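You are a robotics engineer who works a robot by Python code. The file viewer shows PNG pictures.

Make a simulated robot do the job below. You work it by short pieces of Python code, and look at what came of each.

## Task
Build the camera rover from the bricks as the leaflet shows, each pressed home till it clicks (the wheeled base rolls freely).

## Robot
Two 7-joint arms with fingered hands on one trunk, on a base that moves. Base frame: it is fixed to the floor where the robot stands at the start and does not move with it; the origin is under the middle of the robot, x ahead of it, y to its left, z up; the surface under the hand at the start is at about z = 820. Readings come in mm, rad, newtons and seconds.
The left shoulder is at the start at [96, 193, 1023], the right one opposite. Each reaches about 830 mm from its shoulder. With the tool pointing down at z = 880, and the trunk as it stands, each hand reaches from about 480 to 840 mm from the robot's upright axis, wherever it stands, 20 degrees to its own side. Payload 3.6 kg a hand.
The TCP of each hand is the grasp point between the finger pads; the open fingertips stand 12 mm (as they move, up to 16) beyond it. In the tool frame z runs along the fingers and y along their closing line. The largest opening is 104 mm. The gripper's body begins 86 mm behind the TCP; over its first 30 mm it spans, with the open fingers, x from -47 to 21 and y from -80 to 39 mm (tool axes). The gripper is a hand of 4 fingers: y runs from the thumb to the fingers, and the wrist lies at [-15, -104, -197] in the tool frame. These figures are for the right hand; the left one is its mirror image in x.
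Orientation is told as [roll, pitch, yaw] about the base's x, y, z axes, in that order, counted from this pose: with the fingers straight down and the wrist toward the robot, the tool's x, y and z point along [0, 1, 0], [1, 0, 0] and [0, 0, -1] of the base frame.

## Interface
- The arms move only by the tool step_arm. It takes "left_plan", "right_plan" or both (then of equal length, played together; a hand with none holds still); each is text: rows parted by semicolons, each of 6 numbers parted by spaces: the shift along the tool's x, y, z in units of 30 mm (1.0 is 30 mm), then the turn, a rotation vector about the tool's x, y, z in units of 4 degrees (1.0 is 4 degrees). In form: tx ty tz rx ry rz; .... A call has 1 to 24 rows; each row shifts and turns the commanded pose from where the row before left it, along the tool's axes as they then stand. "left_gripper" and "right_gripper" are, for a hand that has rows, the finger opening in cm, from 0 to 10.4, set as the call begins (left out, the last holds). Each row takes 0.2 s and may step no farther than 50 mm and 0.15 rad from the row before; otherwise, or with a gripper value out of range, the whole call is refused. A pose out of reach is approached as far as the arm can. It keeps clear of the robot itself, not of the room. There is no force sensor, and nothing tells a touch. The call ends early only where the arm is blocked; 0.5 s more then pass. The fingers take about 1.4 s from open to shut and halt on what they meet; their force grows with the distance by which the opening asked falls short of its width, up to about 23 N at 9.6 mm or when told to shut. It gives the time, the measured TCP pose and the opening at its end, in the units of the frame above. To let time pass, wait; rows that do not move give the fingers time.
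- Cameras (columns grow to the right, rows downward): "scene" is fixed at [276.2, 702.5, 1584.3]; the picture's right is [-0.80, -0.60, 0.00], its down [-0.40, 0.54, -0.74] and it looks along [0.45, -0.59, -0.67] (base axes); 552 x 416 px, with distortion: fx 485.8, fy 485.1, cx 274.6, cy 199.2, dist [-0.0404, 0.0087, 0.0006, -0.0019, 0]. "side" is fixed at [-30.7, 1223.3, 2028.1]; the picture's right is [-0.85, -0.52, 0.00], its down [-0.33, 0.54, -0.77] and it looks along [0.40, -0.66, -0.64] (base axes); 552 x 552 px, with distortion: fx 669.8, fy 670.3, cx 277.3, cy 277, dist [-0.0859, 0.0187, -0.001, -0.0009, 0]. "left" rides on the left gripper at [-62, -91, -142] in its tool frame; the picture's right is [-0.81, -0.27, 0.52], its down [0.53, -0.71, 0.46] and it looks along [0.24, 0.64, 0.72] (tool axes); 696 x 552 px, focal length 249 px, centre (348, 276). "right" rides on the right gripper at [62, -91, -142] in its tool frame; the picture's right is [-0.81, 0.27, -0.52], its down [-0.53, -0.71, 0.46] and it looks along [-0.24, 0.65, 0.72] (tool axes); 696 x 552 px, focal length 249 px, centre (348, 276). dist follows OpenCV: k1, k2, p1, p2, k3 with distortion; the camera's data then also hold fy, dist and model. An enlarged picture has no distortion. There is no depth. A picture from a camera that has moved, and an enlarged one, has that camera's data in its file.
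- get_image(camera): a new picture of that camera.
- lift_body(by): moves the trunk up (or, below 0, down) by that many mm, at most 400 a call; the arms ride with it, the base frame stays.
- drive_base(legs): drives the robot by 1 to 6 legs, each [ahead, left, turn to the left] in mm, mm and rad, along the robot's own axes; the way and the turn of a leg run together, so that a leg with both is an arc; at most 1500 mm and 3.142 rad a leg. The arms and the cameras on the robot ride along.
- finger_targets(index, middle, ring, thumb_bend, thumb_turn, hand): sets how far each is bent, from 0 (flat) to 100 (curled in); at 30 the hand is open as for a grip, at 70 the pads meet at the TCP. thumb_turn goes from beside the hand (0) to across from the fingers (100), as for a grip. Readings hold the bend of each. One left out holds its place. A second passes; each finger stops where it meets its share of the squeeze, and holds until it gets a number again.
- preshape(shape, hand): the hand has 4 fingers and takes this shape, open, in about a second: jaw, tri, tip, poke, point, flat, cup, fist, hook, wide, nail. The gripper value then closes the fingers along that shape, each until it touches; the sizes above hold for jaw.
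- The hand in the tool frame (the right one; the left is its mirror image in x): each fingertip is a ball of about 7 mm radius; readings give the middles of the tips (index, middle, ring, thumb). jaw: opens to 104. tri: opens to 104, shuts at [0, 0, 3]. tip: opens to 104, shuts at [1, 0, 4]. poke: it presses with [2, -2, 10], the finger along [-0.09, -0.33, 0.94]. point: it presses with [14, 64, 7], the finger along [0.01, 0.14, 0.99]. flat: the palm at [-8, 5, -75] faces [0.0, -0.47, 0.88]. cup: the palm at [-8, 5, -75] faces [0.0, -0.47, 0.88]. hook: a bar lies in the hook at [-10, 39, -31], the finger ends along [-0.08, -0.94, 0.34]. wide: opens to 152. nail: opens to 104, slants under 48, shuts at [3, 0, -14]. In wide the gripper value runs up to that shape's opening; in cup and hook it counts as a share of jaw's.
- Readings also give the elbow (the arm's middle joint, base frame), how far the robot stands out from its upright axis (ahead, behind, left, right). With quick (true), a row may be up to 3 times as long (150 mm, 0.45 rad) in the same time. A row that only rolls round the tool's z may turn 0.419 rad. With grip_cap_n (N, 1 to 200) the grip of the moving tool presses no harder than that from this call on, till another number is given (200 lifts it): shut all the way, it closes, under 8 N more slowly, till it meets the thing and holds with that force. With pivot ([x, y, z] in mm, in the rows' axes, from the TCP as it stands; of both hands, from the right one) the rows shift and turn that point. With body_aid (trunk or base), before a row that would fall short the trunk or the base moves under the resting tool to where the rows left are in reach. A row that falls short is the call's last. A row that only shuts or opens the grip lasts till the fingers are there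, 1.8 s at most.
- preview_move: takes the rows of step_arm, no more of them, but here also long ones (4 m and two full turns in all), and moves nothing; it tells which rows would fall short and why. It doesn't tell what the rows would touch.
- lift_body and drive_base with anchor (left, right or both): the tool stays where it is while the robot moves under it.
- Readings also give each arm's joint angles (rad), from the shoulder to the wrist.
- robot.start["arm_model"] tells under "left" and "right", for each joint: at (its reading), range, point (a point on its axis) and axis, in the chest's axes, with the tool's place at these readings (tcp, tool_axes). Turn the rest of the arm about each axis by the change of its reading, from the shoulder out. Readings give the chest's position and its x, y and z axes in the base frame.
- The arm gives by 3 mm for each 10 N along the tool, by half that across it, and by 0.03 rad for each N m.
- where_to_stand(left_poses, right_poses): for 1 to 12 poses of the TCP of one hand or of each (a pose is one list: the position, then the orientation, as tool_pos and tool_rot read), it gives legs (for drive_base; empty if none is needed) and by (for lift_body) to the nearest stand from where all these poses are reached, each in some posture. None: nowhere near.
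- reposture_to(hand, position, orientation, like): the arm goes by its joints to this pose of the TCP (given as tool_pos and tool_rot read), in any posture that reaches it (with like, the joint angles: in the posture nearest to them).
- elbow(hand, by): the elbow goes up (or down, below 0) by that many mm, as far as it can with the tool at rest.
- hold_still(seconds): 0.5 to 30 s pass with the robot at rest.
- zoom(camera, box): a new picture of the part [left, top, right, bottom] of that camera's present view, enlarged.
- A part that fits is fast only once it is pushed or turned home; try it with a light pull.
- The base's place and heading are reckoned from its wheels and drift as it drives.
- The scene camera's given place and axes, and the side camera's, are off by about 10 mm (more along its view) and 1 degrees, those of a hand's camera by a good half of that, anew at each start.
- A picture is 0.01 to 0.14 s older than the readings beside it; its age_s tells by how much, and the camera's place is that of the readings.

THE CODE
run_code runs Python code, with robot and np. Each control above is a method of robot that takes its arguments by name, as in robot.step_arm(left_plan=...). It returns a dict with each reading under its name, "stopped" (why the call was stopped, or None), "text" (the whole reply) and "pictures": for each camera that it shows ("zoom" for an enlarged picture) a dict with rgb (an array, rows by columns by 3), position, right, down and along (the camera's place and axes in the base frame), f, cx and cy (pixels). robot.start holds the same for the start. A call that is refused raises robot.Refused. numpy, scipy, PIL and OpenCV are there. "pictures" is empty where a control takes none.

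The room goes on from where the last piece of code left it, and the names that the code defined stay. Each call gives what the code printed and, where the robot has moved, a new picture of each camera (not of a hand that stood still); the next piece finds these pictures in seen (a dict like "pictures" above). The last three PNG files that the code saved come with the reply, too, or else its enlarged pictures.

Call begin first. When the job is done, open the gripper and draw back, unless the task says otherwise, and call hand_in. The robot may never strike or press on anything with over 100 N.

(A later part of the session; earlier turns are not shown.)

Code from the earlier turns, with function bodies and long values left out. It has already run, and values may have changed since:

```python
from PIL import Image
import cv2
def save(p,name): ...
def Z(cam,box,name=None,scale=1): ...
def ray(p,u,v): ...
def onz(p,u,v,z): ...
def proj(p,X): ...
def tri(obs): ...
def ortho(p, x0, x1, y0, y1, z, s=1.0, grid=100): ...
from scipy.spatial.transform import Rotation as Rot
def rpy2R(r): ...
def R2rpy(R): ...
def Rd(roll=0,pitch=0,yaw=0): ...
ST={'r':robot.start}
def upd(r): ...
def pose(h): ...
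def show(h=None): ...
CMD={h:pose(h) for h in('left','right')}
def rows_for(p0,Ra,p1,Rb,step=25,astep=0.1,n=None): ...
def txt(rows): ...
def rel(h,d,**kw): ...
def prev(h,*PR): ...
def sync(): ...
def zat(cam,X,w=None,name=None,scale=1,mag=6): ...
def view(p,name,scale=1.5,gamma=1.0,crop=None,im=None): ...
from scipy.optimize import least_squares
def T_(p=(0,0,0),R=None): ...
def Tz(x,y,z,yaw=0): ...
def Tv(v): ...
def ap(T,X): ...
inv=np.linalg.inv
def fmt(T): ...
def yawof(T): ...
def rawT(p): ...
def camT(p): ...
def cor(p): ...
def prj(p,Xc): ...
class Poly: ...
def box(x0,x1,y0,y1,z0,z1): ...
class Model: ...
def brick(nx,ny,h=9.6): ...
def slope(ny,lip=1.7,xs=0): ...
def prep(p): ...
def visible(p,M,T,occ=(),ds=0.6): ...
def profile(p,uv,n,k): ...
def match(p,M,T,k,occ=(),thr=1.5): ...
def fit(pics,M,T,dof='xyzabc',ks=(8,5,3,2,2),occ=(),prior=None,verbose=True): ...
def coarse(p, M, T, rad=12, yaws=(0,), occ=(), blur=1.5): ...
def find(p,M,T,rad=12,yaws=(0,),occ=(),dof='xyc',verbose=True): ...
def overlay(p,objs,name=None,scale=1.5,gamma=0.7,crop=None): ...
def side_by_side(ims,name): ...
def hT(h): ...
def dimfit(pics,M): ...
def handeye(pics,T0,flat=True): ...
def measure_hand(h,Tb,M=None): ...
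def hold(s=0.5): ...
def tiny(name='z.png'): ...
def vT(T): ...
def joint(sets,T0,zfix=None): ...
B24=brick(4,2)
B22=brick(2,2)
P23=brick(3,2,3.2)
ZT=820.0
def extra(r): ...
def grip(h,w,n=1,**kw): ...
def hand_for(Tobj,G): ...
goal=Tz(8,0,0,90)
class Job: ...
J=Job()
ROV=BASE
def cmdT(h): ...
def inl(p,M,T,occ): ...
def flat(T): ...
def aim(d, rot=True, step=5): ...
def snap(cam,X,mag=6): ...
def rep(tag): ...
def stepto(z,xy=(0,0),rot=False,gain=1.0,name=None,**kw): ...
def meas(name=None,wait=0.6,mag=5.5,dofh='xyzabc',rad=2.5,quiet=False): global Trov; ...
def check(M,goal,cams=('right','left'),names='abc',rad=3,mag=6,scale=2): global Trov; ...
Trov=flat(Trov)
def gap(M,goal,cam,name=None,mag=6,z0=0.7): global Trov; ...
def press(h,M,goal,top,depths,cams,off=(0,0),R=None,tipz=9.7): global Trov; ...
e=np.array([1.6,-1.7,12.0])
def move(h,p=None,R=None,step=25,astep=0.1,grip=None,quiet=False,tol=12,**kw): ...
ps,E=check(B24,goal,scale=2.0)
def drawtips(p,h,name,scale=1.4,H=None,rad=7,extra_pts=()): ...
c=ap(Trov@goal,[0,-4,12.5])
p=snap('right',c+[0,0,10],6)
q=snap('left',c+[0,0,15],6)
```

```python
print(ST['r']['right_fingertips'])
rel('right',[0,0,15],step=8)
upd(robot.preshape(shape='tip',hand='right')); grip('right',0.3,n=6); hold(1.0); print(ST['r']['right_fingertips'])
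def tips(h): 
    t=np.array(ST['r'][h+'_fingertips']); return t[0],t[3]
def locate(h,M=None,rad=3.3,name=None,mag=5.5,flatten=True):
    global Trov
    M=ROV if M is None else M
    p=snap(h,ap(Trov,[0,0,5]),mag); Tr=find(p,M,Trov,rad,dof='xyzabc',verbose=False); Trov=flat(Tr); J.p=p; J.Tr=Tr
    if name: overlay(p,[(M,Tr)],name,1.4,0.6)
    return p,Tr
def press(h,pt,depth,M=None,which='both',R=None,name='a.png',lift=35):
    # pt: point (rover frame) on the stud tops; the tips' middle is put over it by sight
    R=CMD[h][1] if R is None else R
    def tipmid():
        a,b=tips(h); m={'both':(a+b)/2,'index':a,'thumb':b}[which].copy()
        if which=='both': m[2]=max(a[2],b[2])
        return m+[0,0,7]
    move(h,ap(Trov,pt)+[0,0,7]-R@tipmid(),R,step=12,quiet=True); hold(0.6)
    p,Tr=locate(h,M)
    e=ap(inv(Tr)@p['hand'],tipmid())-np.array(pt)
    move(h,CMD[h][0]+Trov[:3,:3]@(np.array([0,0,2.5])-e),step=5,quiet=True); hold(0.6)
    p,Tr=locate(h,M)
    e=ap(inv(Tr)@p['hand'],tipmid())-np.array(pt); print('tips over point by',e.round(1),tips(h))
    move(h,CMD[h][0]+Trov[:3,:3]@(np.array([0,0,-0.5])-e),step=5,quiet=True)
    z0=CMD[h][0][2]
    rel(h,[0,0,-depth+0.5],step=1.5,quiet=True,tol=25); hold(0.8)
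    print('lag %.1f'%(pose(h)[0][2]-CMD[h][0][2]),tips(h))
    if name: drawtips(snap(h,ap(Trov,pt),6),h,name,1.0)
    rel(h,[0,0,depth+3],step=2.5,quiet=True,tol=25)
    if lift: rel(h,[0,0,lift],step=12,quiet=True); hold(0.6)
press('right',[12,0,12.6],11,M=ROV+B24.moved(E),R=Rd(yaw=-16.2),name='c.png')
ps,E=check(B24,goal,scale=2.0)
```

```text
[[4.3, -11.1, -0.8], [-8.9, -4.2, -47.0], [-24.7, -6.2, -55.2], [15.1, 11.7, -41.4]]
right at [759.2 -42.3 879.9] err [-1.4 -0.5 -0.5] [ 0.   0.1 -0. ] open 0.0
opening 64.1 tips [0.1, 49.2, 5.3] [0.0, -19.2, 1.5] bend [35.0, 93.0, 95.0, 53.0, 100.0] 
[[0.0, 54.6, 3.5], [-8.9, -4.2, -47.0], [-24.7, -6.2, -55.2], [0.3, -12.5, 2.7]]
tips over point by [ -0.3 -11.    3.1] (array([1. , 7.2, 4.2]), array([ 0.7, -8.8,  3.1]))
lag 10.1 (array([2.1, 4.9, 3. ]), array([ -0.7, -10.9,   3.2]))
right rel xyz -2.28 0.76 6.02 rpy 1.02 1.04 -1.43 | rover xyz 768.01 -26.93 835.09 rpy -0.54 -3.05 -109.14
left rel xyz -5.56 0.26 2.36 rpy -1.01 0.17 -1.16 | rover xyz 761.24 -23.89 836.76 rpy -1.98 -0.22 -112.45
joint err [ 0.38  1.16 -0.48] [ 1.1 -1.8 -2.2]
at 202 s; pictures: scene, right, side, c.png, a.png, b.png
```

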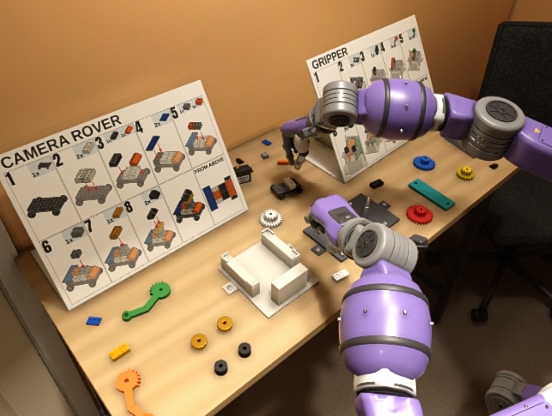

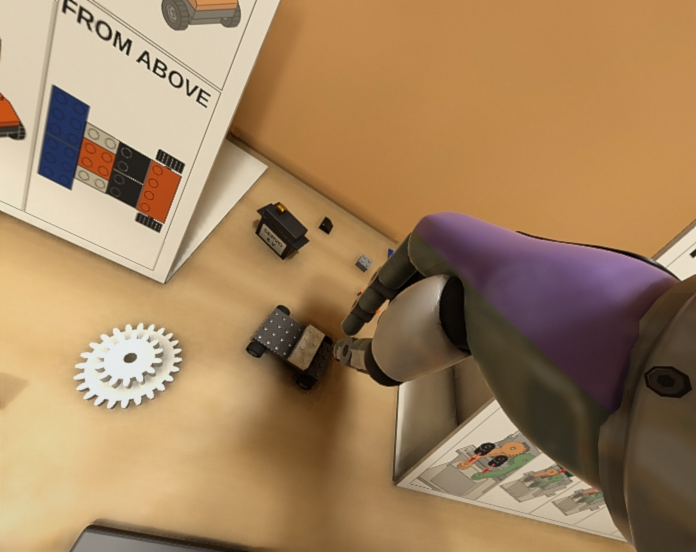

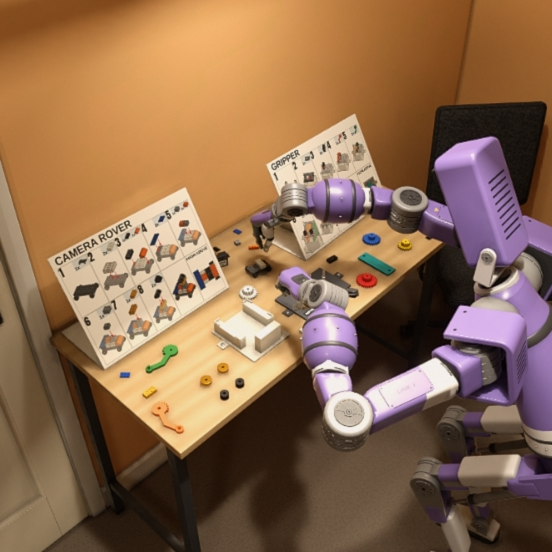

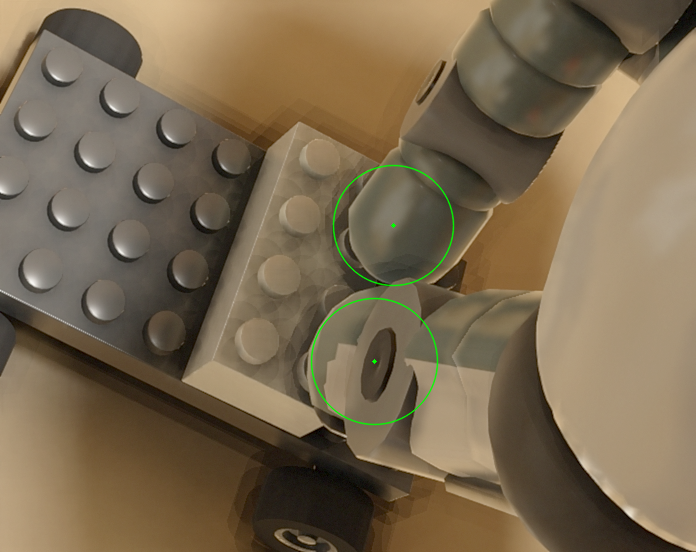

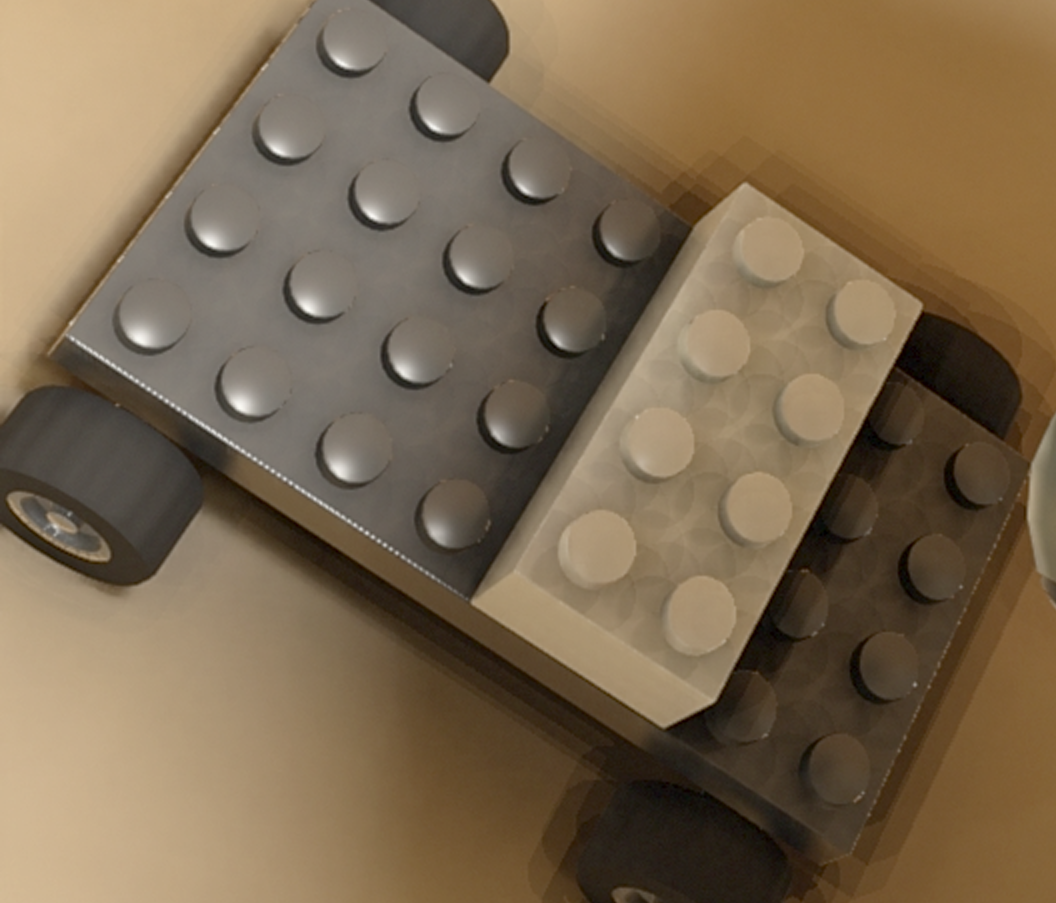

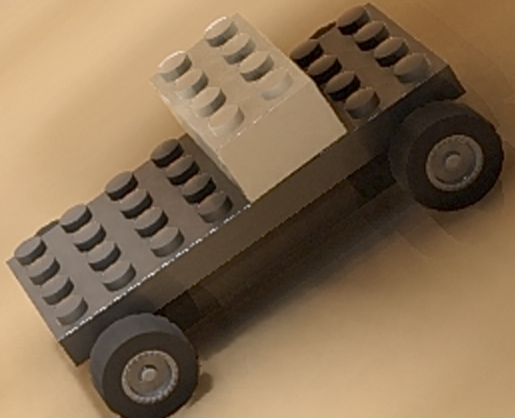

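```python
def score(p,M,T,occ=()):
    X,q,n,w,K=match(p,M,T,2,occ); e=((prj(p,ap(inv(camT(p))@T,X))-q)*n).sum(1)
    Kall=visible(p,M,T,occ)[3]
    good=(abs(e)<0.8)*w
    return 0.5*good[K==0].sum()/max(1,(Kall==0).sum())+0.5*good[K>0].sum()/max(1,(Kall>0).sum())
def wide(p,M,T,rad=12,yr=15,occ=(),dof='xyzabc',verbose=True,shifts=True):
    T1=find(p,M,T,rad,np.arange(-yr,yr+.1,2.5),occ,dof,verbose=False)
    best=(score(p,M,T1,occ),T1); s0=best[0]
    if shifts:
      for it in range(2):
        c=[(score(p,M,best[1]@T_((dx,dy,0)),occ),best[1]@T_((dx,dy,0))) for dx in(-8,0,8) for dy in(-8,0,8) if dx or dy]
        c.sort(key=lambda x:-x[0]); T2=fit([p],M,c[0][1],dof,(3,2,2),occ,verbose=False); s2=score(p,M,T2,occ)
        if s2>best[0]: best=(s2,T2)
        else: break
    if verbose: print('wide: %s score %.2f'%(fmt(best[1]),best[0]))
    return best[1]
def relocate(cam,M=None,name=None,rad=14,yr=15,mag=4.5):
    global Trov
    M=ROV if M is None else M
    p=snap(cam,ap(Trov,[0,0,5]),mag); T0=flat(Trov); T0[2,3]=835.8
    Tr=wide(p,M,T0,rad,yr); Trov=flat(Tr)
    if name: overlay(p,[(M,Tr)],name,1.4,0.6,40)
    return p,Tr
relocate('right',ROV+B24.moved(goal),'c.png')
ps,E=check(B24,goal,scale=1.5)
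print(gap(B24,goal,'left',z0=0.2)[0],gap(B24,goal,'right',z0=0.2)[0])
```

```text
wide: xyz 770.34 -27.57 835.12 rpy -0.20 -0.30 -112.73 score 0.72
right rel xyz 0.19 -0.11 0.24 rpy -1.57 -1.87 0.11 | rover xyz 770.33 -27.63 835.07 rpy -0.39 -0.01 -112.65
left rel xyz -0.80 -0.02 0.99 rpy -1.54 -1.11 0.09 | rover xyz 770.36 -27.67 837.33 rpy 0.27 0.05 -112.43
joint err [ 0.03 -0.08  0.7 ] [ 1.5 -1.6  0. ]
0.458524001969926 0.10677916142657912
at 202 s; pictures: c.png, a.png, b.png
```

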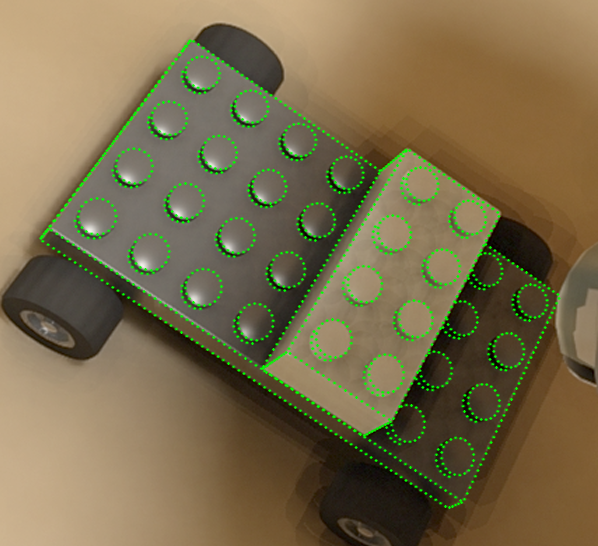

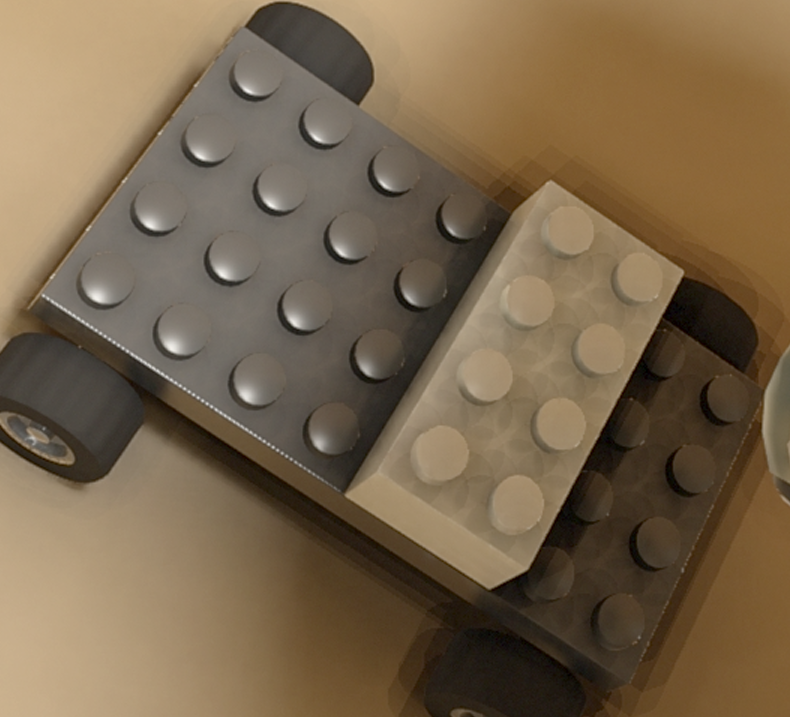

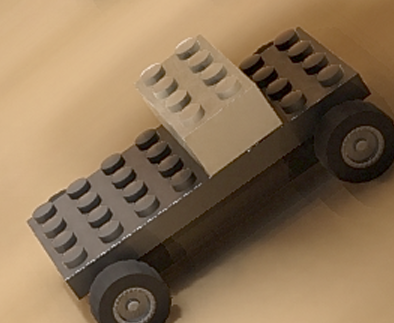

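```python
def settle(h,w,tmax=6,**kw):
    upd(robot.step_arm(**{h+'_plan':'0 0 0 0 0 0',h+'_gripper':w},**kw)); last=None
    for i in range(tmax):
        hold(0.6); t=np.array(ST['r'][h+'_fingertips'])[[0,3]]
        if last is not None and abs(t-last).max()<0.6: break
        last=t
    print('opening',ST['r'][h+'_opening'],'tips',t.tolist())
def corners(E,goal,nx,ny):
    c=np.array([[sx*4*nx,sy*4*ny,0] for sx in(-1,1) for sy in(-1,1)]); w=ap(E,c); 
    print('corner gaps:',['(%.0f,%.0f): %.2f'%(a[0],a[1],a[2]-goal[2,3]) for a in w])
settle('right',3.8)
press('right',[9,9,11.6],12,M=ROV+B24.moved(goal),which='index',R=Rd(yaw=-20),name='c.png')
relocate('right',ROV+B24.moved(goal))
ps,E=check(B24,goal,scale=1.5); corners(E,goal,4,2)
```

```text
opening 35.9 tips [[0.3, 26.3, 4.0], [-0.3, -26.7, 3.7]]
tips over point by [ 0.4 -0.6  3. ] (array([ 0.3, 26.3,  4. ]), array([ -0.3, -26.7,   3.7]))
lag 11.3 (array([ 0.3, 26.3,  4. ]), array([ -0.3, -26.7,   3.7]))
wide: xyz 769.70 -27.68 836.26 rpy -0.82 -0.18 -112.65 score 0.71
right rel xyz -0.04 -0.04 0.28 rpy -0.54 1.03 -0.20 | rover xyz 769.81 -27.83 835.85 rpy -0.04 0.05 -112.63
left rel xyz 1.08 -0.12 -0.21 rpy 0.00 1.12 -0.01 | rover xyz 770.20 -27.96 837.37 rpy 0.28 0.03 -112.45
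joint err [ 0.05 -0.03  0.27] [-1.1 -0.5 -0.2]
corner gaps: ['(16,-16): 0.65', '(-0,-16): 0.52', '(16,16): 0.03', '(0,16): -0.10']
at 213 s; pictures: scene, right, side, c.png, a.png, b.png
```

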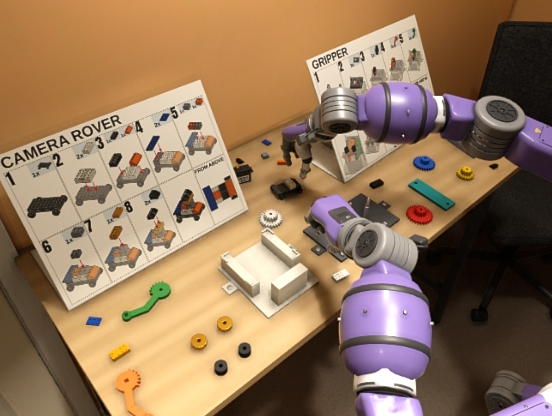

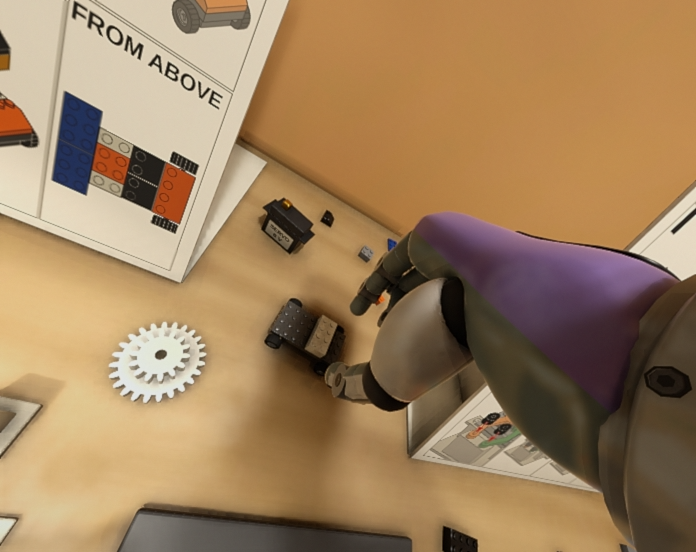

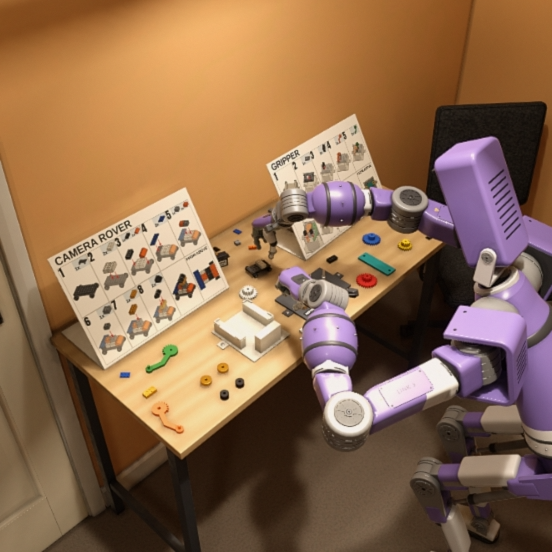

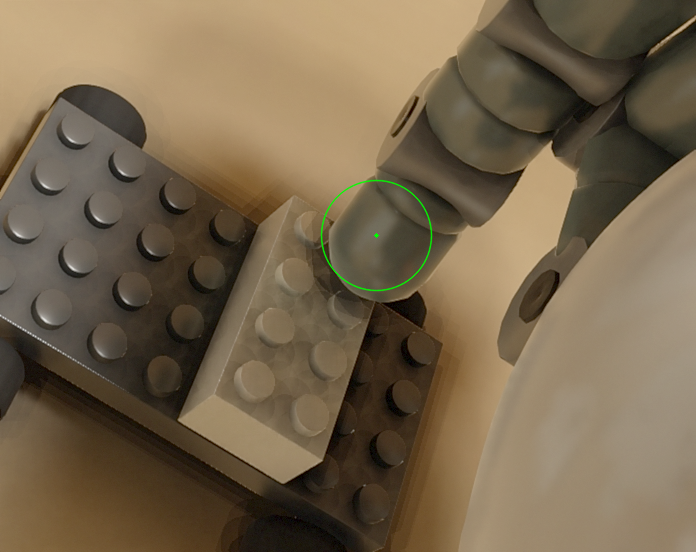

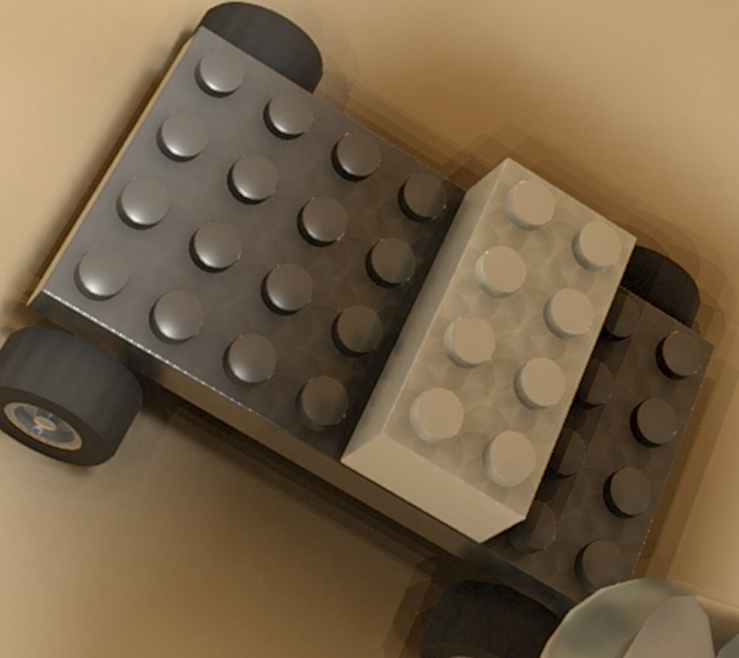

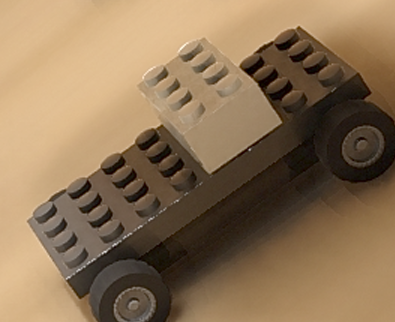

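```python
press('right',[8,-1,11.3],14.5,M=ROV+B24.moved(goal),which='index',R=Rd(yaw=-20),name='c.png')
relocate('right',ROV+B24.moved(goal))
ps,E=check(B24,goal,scale=1.5); corners(E,goal,4,2)
```

```text
tips over point by [-0.5 -0.2  2.6] (array([-0.8, 26.7,  4. ]), array([ -0.3, -26.7,   3.7]))
lag 13.2 (array([ 0. , 24.8,  4. ]), array([ -0.3, -26.7,   3.7]))
wide: xyz 770.86 -29.21 836.16 rpy -0.46 -0.02 -111.77 score 0.75
right rel xyz -0.21 -0.05 0.40 rpy -1.11 0.90 -0.30 | rover xyz 770.92 -29.29 835.99 rpy -0.07 0.11 -111.73
left rel xyz 1.08 -0.17 -0.29 rpy -0.52 0.46 0.02 | rover xyz 771.84 -29.63 837.36 rpy 0.13 0.04 -111.67
joint err [ 0.11 -0.04  0.18] [-0.6 -1.  -0.2]
corner gaps: ['(16,-16): 0.50', '(0,-16): 0.23', '(16,16): 0.14', '(0,16): -0.13']
at 223 s; pictures: scene, right, side, c.png, a.png, b.png
```

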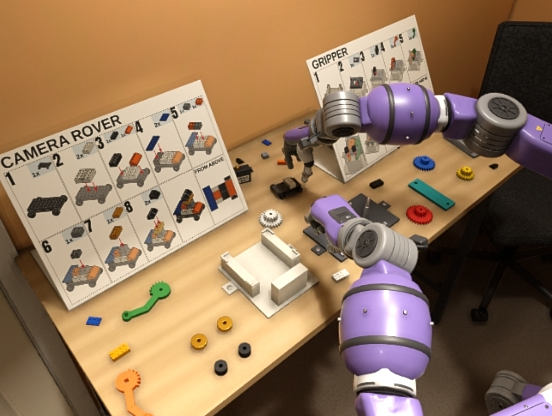

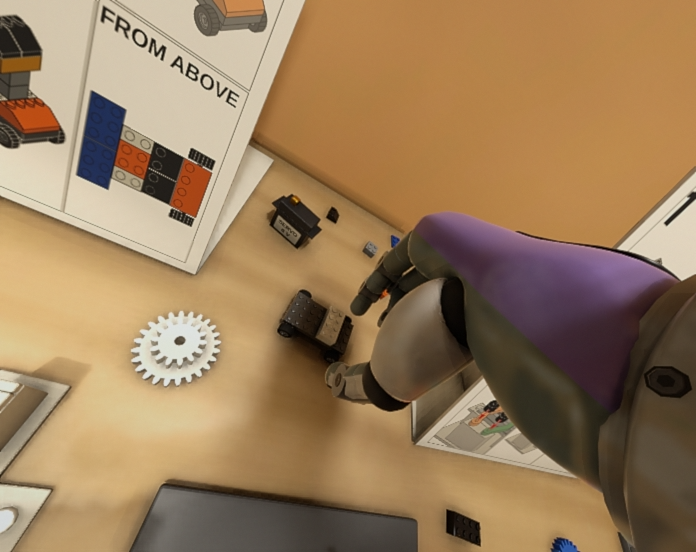

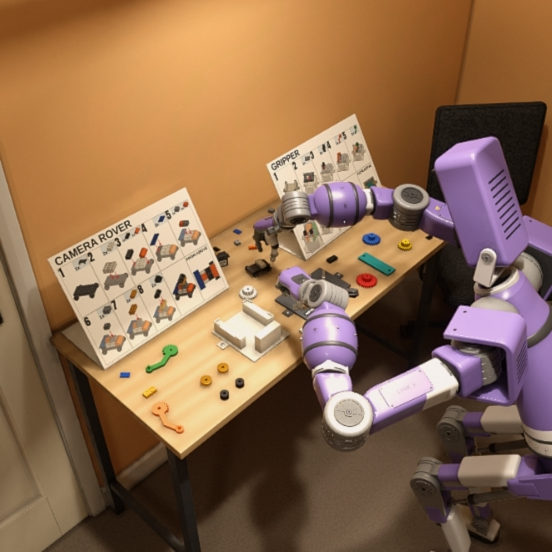

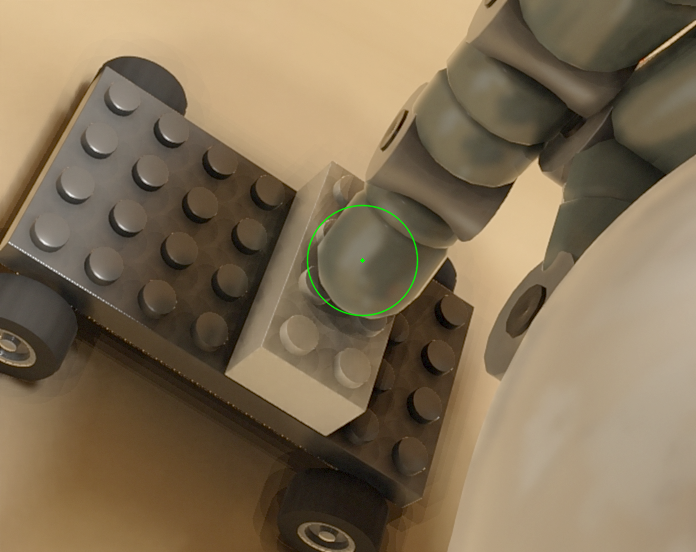

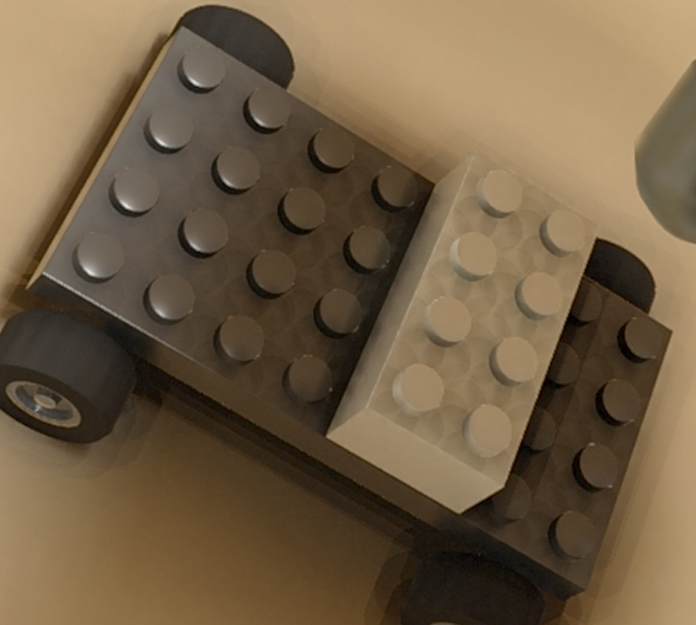

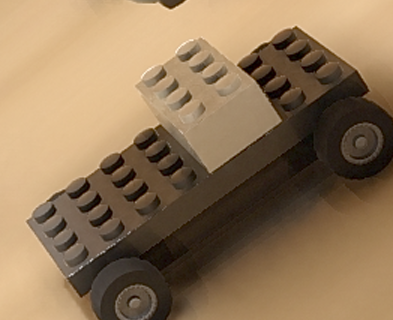

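```python
def seat(ps,M,goal,base=None,nx=None,verbose=True,x0=(0.3,0,0)):
    base=ROV if base is None else base
    Trs=[p['Tr'] for p in ps]; x=np.array(x0,float)
    def E(x): return T_(goal[:3,3]+[0,0,x[0]],Rot.from_rotvec([x[1]*.05,x[2]*.05,0]).as_matrix()@goal[:3,:3])
    for k in (5,3,2,1.5,1.5):
        ms=[(inv(camT(p)),match(p,base,Tr,k,[(M,Tr@E(x))]),match(p,M,Tr@E(x),k,[(base,Tr)])) for p,Tr in zip(ps,Trs)]
        sc=np.array([1,1,1,.05,.05,.05])
        def res(y):
            o=[]
            for i,(p,(Ci,m1,m2)) in enumerate(zip(ps,ms)):
                T=Trs[i]@Tv(y[3+6*i:9+6*i]*sc)
                for (X,q,n,w,K),A in((m1,T),(m2,T@E(y[:3]))): o.append(w*((prj(p,ap(Ci@A,X))-q)*n).sum(1))
            return np.concatenate(o)
        o=least_squares(res,np.r_[x,np.zeros(6*len(ps))],loss='cauchy',f_scale=max(0.4,k/5)); x=o.x[:3]
        Trs=[Tr@Tv(o.x[3+6*i:9+6*i]*sc) for i,Tr in enumerate(Trs)]
    V=M.polys[0].V; w=ap(E(x),V[V[:,2]<0.01])
    if verbose: print('seat z %.2f tilt %.1f %.1f'%(x[0],np.degrees(x[1]*.05),np.degrees(x[2]*.05)),' '.join('(%.0f,%.0f):%.2f'%(a[0],a[1],a[2]-goal[2,3]) for a in w),'sc',[round(score(p,M,Tr@E(x),[(base,Tr)]),2) for p,Tr in zip(ps,Trs)])
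    for p,Tr in zip(ps,Trs): p['Tr']=Tr
    return E(x)
def look(cam,Mall,c=(0,0,5),mag=6,rad=5,yr=2.5):
    p=snap(cam,ap(Trov,c),mag); p['Tr']=wide(p,Mall,Trov,rad,yr,verbose=False); return p
def crop(p,name,Mall,scale=2,gamma=0.6,m=20):
    uv=visible(p,Mall,p['Tr'])[1]; lo=np.maximum(uv.min(0)-m,0).astype(int);hi=(uv.max(0)+m).astype(int)
    view(p,name,scale,gamma,(lo[0],lo[1],hi[0],hi[1]))
for p in ps: p.pop('fix',None)
seat(ps[:1],B24,goal);seat(ps[1:],B24,goal);seat(ps,B24,goal)
move('right',[700,-70,960]); move('right',[560,-230,1000],Rd(yaw=0))
move('left',[690,60,900],Rd(0,-35,-25))
move('left',[755,25,872],Rd(0,-38,-22),step=12); hold(0.6)
p=look('left',ROV+B24.moved(goal)); seat([p],B24,goal); crop(p,'a.png',ROV+B24.moved(goal),2.2,0.5)
```

```text
seat z 0.31 tilt -0.1 -0.7 (16,-16):0.43 (0,-16):0.25 (16,16):0.37 (0,16):0.19 sc [np.float64(0.76)]
seat z 0.20 tilt -0.5 -0.3 (16,-16):0.38 (0,-16):0.29 (16,16):0.12 (0,16):0.03 sc [np.float64(0.81)]
seat z 0.22 tilt -0.4 -0.5 (16,-16):0.39 (0,-16):0.26 (16,16):0.19 (0,16):0.06 sc [np.float64(0.77), np.float64(0.8)]
right at [700.2 -68.9 960.1] err [0.2 1.1 0.1] [ 0.1 -0.1 -0.3] open 40.0
right at [ 560.3 -231.9 1000.8] err [ 0.3 -1.9  0.8] [-0.1 -0.2  0.1] open 40.0
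left at [690.5  58.9 898.9] err [ 0.5 -1.1 -1.1] [-0.2  0.   0. ] open 44.7
left at [754.5  25.5 871.9] err [-0.5  0.5 -0.1] [-0.1 -0.  -0.1] open 44.7
seat z 0.18 tilt -0.3 -0.3 (16,-16):0.31 (0,-16):0.23 (16,16):0.12 (0,16):0.04 sc [np.float64(0.91)]
at 231 s; pictures: scene, right, left, side, a.png
```

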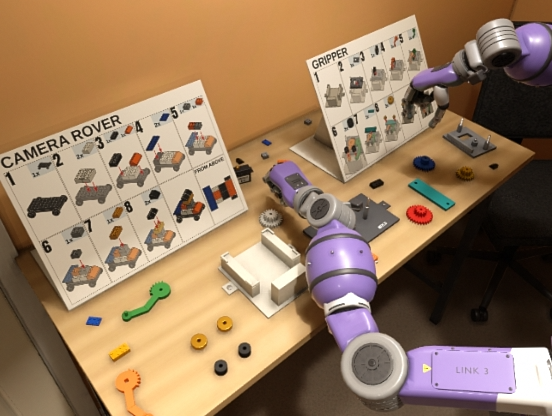

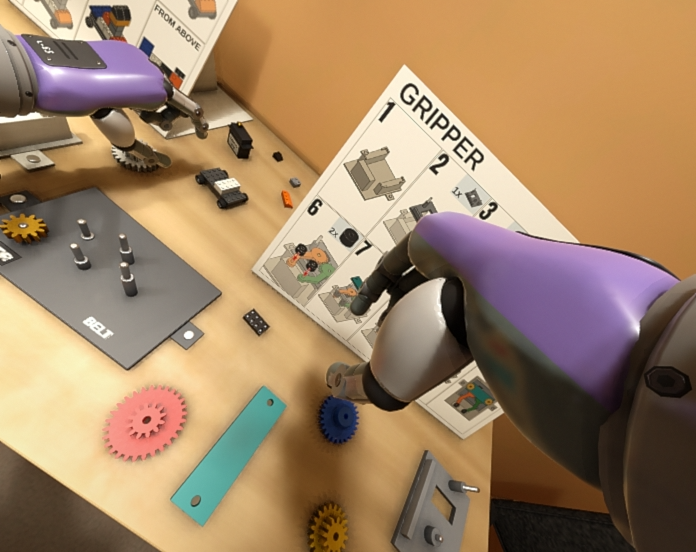

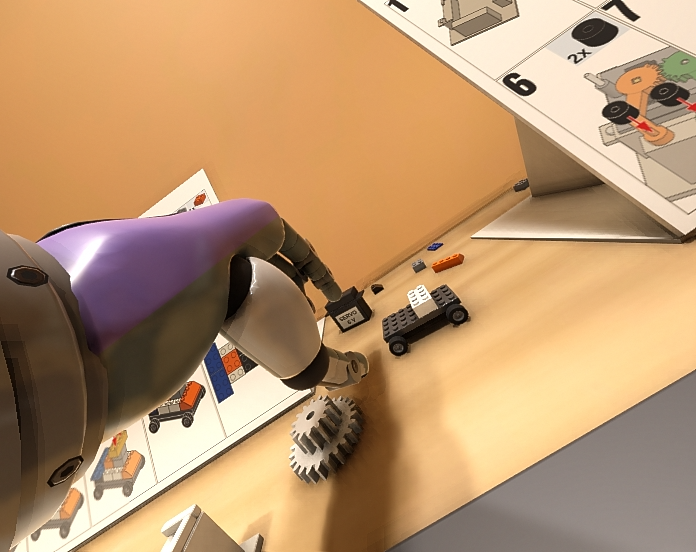

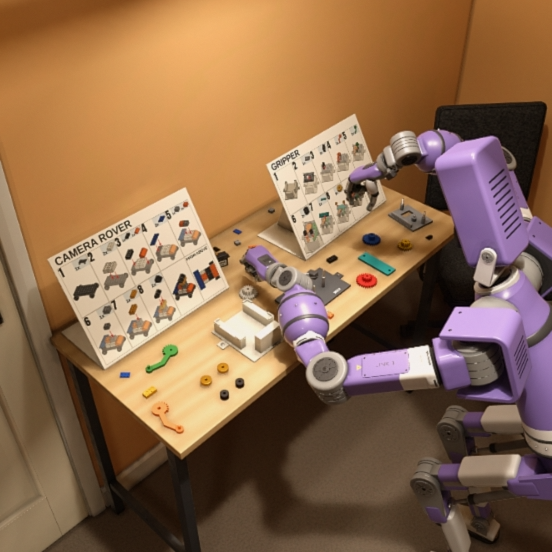

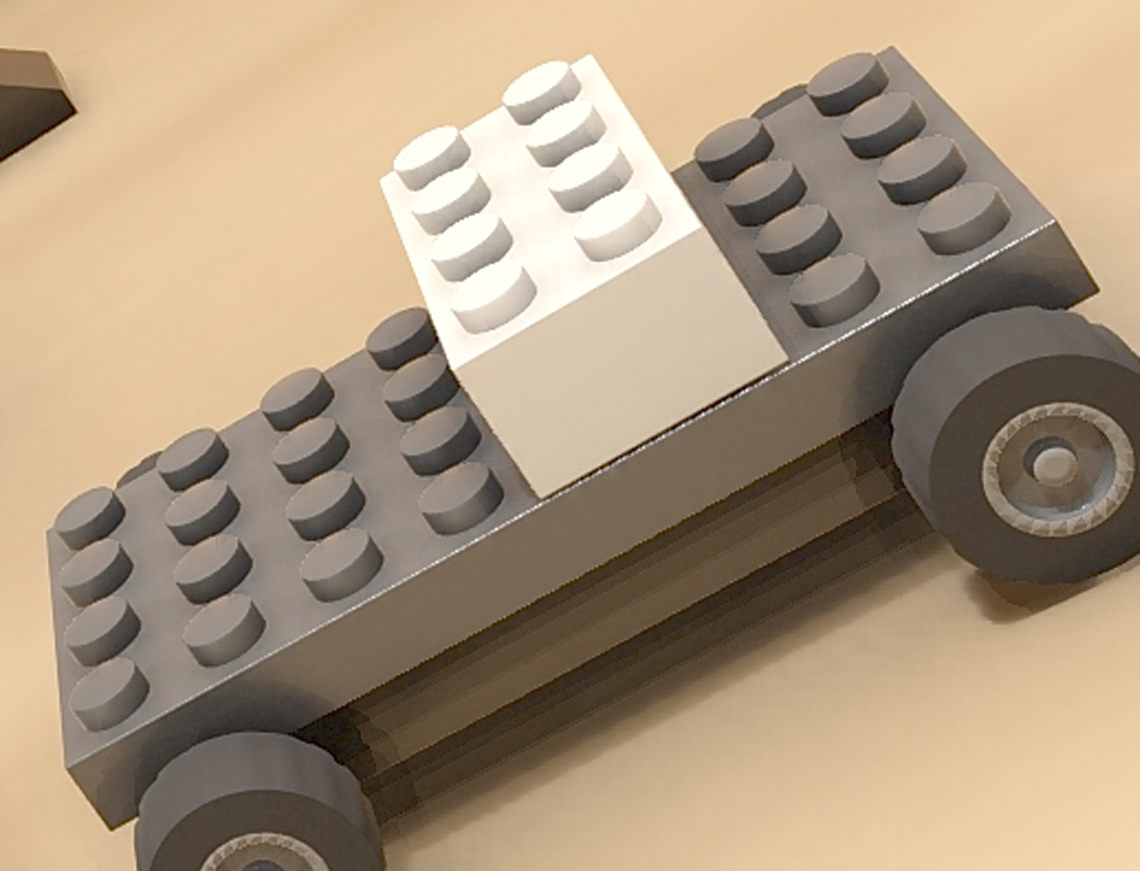

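```python
move('left',[745,-5,890],Rd(yaw=-22),step=12); settle('left',3.8)
Mall=ROV+B24.moved(goal)
press('left',[9,-6,11.3],14.5,M=Mall,which='index',name='b.png')
def lowlook():
    c=Trov[:3,3]; y=yawof(Trov)+90
    move('left',c+Rot.from_euler('z',y,degrees=True).apply([-35,45,38]),Rd(0,-38,y),step=15,quiet=True); hold(0.6)
lowlook()
p=look('left',Mall); seat([p],B24,goal); crop(p,'a.png',Mall,2.0,0.5)
```

```text
left at [744.8  -2.8 890. ] err [-0.2  2.2  0. ] [-0.3 -0.1 -0.4] open 44.7
opening 38.9 tips [[-0.1, 25.4, 4.9], [0.0, -27.3, 3.1]]
tips over point by [-0.7 -0.5  3.1] (array([-0.1, 25.4,  4.9]), array([  0. , -27.3,   3.1]))
lag 14.0 (array([-0.2, 23.6,  4.2]), array([  0. , -27.3,   3.1]))
seat z 0.04 tilt 0.0 0.4 (16,-16):-0.01 (0,-16):0.09 (16,16):-0.00 (0,16):0.10 sc [np.float64(0.93)]
at 247 s; pictures: scene, left, side, b.png, a.png
```

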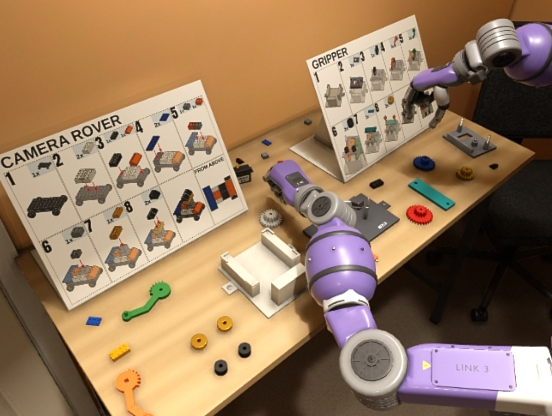

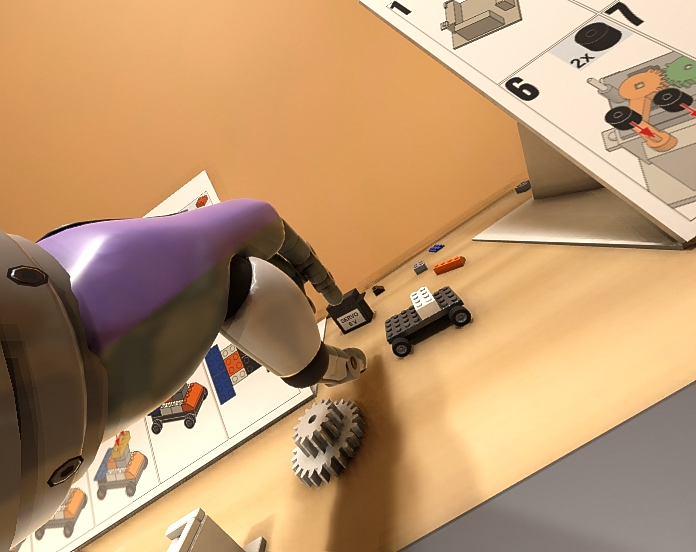

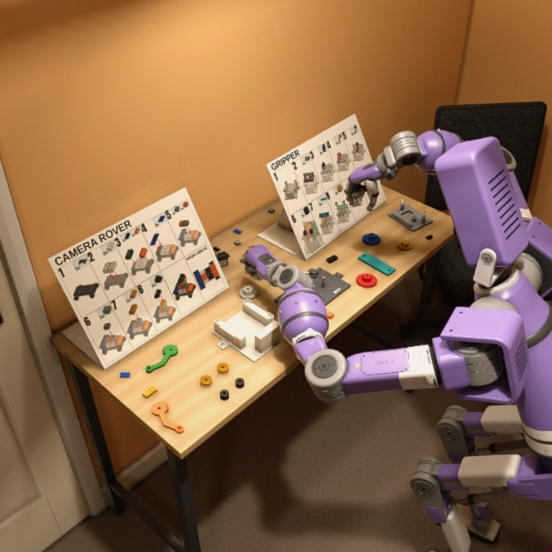

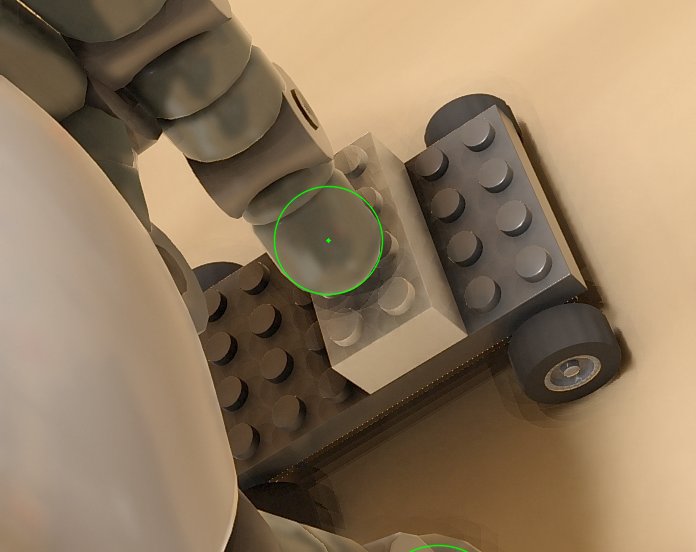

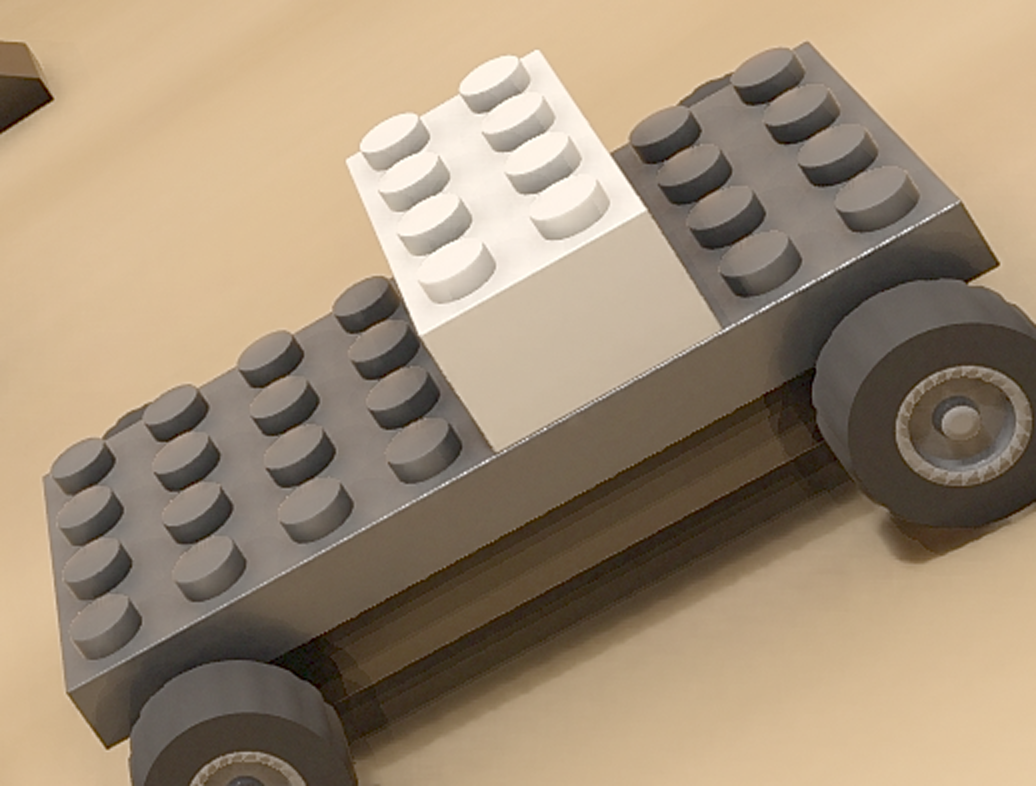

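```python
ROV=Mall; PLACED=[('white1',B24,goal)]
# look at the back bricks while the left camera is near
move('left',[760,-20,930],Rd(0,-15,-25)); hold(0.6)
SL4=slope(4);SL2=slope(2)
OBJ={}
def seek(cam,name,M,xy,yaws,rad=15,mag=6,dof='xyc'):
    p=snap(cam,[xy[0],xy[1],825],mag)
    T=find(p,M,Tz(xy[0],xy[1],ZT,0),rad,yaws,dof=dof,verbose=False); print(name,fmt(T),'score %.2f'%score(p,M,T)); OBJ[name]=T
    return overlay(p,[(M,T)],None,2,0.6,50)
ims=[seek('left','oslope',SL4,(842,-103),np.arange(-90,-10,5)),seek('left','grey1',B22,(893,-100),np.arange(-45,45,5)),seek('left','blue1',P23,(930,-150),np.arange(-45,45,5))]
side_by_side(ims,'a.png')
move('left',[620,120,960],Rd(0,0,-20)); move('left',[500,150,930],Rd(0,0,-20)); hold(0.6)
ims=[seek('left','white2',B24,(537,120),np.arange(40,95,5)),seek('left','orange',B22,(505,40),np.arange(-45,45,5))]
side_by_side(ims,'b.png')
p=robot.get_image(camera='left')['pictures']['left'];p['cam']='left'
Image.fromarray(ortho(cor(p),440,700,-20,260,820,3,50)).save('c.png')
```

```text
left at [759.5 -20.2 930.9] err [-0.5 -0.2  0.9] [ 0.1 -0.1 -0.1] open 38.6
oslope xyz 836.75 -112.39 820.00 rpy 0.00 0.00 -51.89 score 0.63
grey1 xyz 889.09 -103.63 820.00 rpy 0.00 0.00 -26.82 score 0.80
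blue1 xyz 923.09 -155.56 820.00 rpy 0.00 0.00 -6.67 score 0.85
left at [621.4 119.2 960.2] err [ 1.4 -0.8  0.2] [-0.3 -0.2 -0.2] open 38.6
left at [499.7 153.8 930.7] err [-0.3  3.8  0.7] [-0.3 -0.2 -0.3] open 38.6
white2 xyz 534.13 117.90 820.00 rpy 0.00 0.00 67.95 score 0.79
orange xyz 505.84 38.04 820.00 rpy 0.00 0.00 -9.71 score 0.83
at 254 s; pictures: scene, left, side, a.png, b.png, c.png
```

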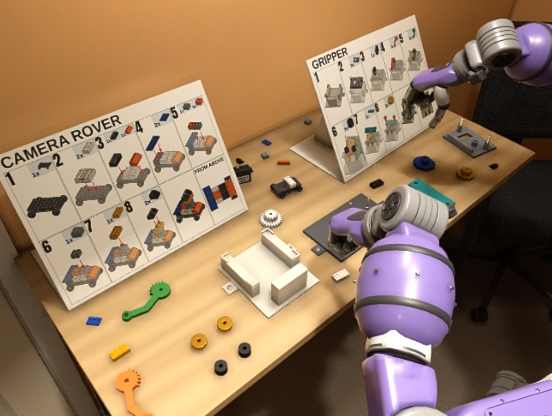

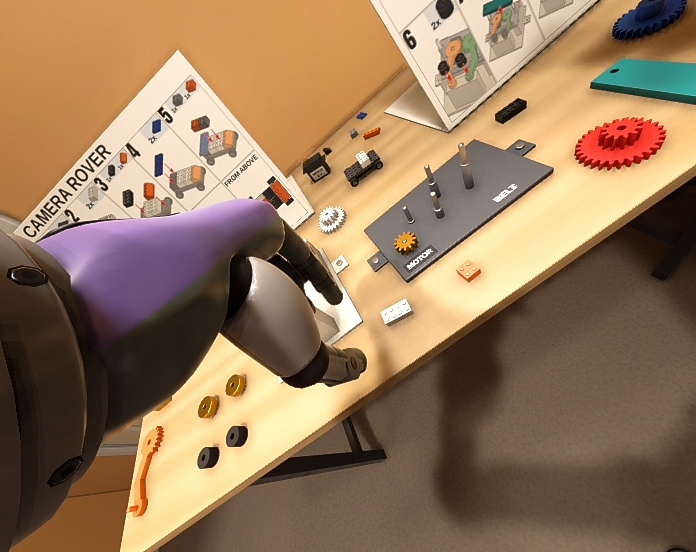

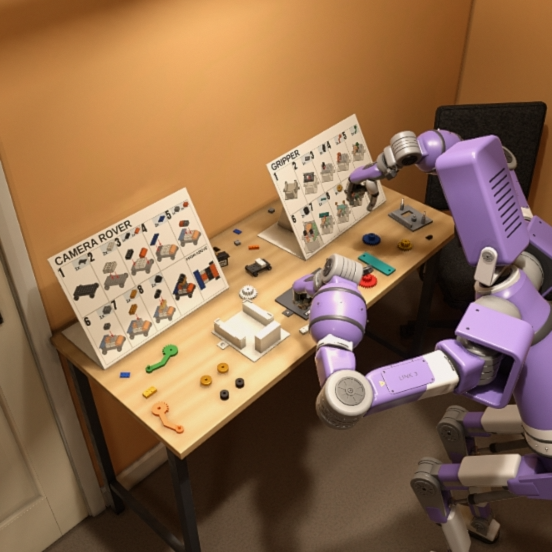

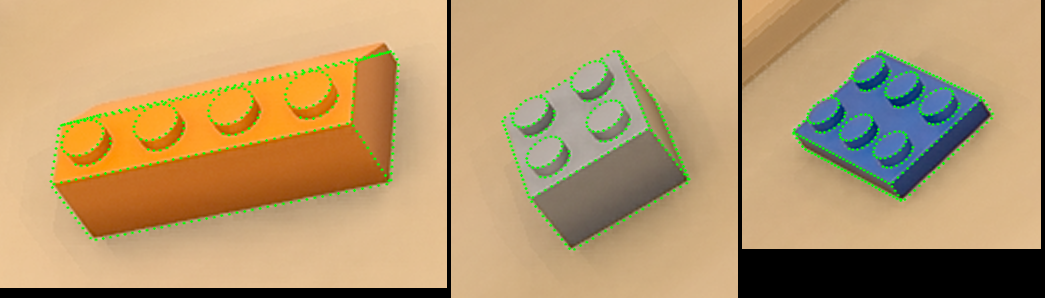

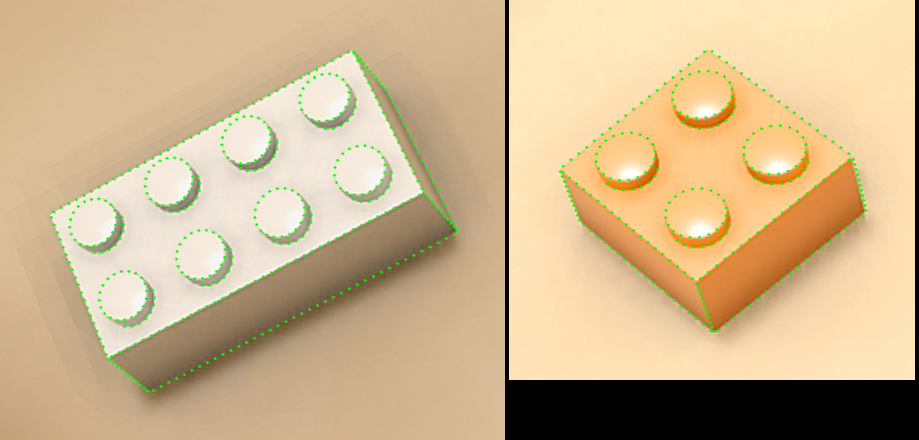

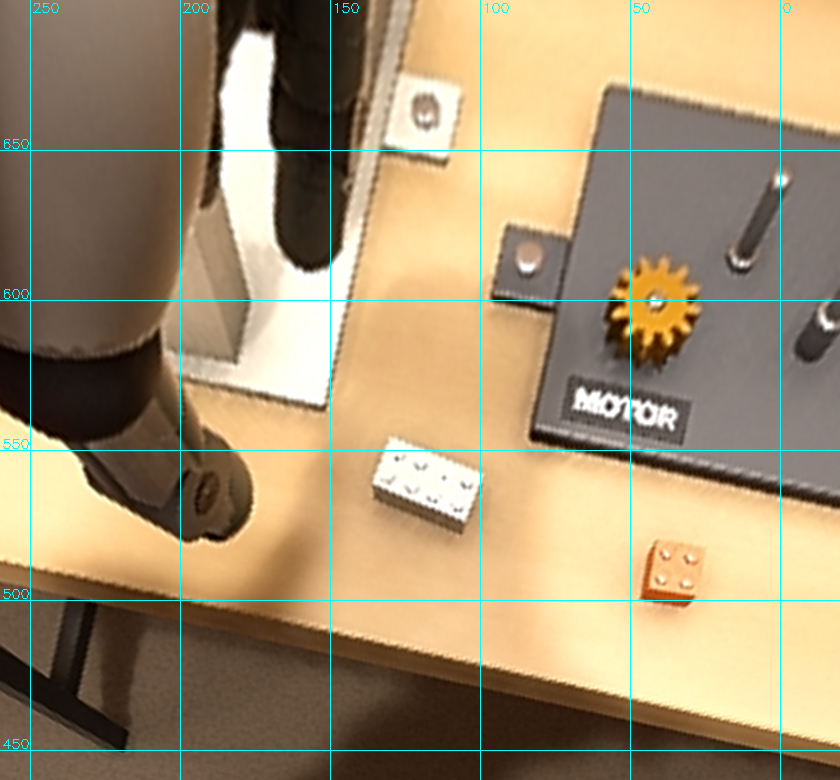

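```python
move('left',[520,330,1010],Rd(0,0,-10))
prev('right',([560,0,960],Rd(yaw=35)),([534,118,900],Rd(yaw=68)),([534,118,831],Rd(yaw=68)))
tiny()
```

```text
left at [ 522.   333.  1008.8] err [ 2.   3.  -1.2] [-0.2 -0.  -0.2] open 38.6
every row is in reach
right fingertips at the last pose, as now bent (base frame): [[544.0, 142.0, 827.0], [540.0, 112.0, 878.0], [554.0, 101.0, 886.0], [524.0, 93.0, 828.0]]
at 256 s; pictures: scene, left, side, z.png
```

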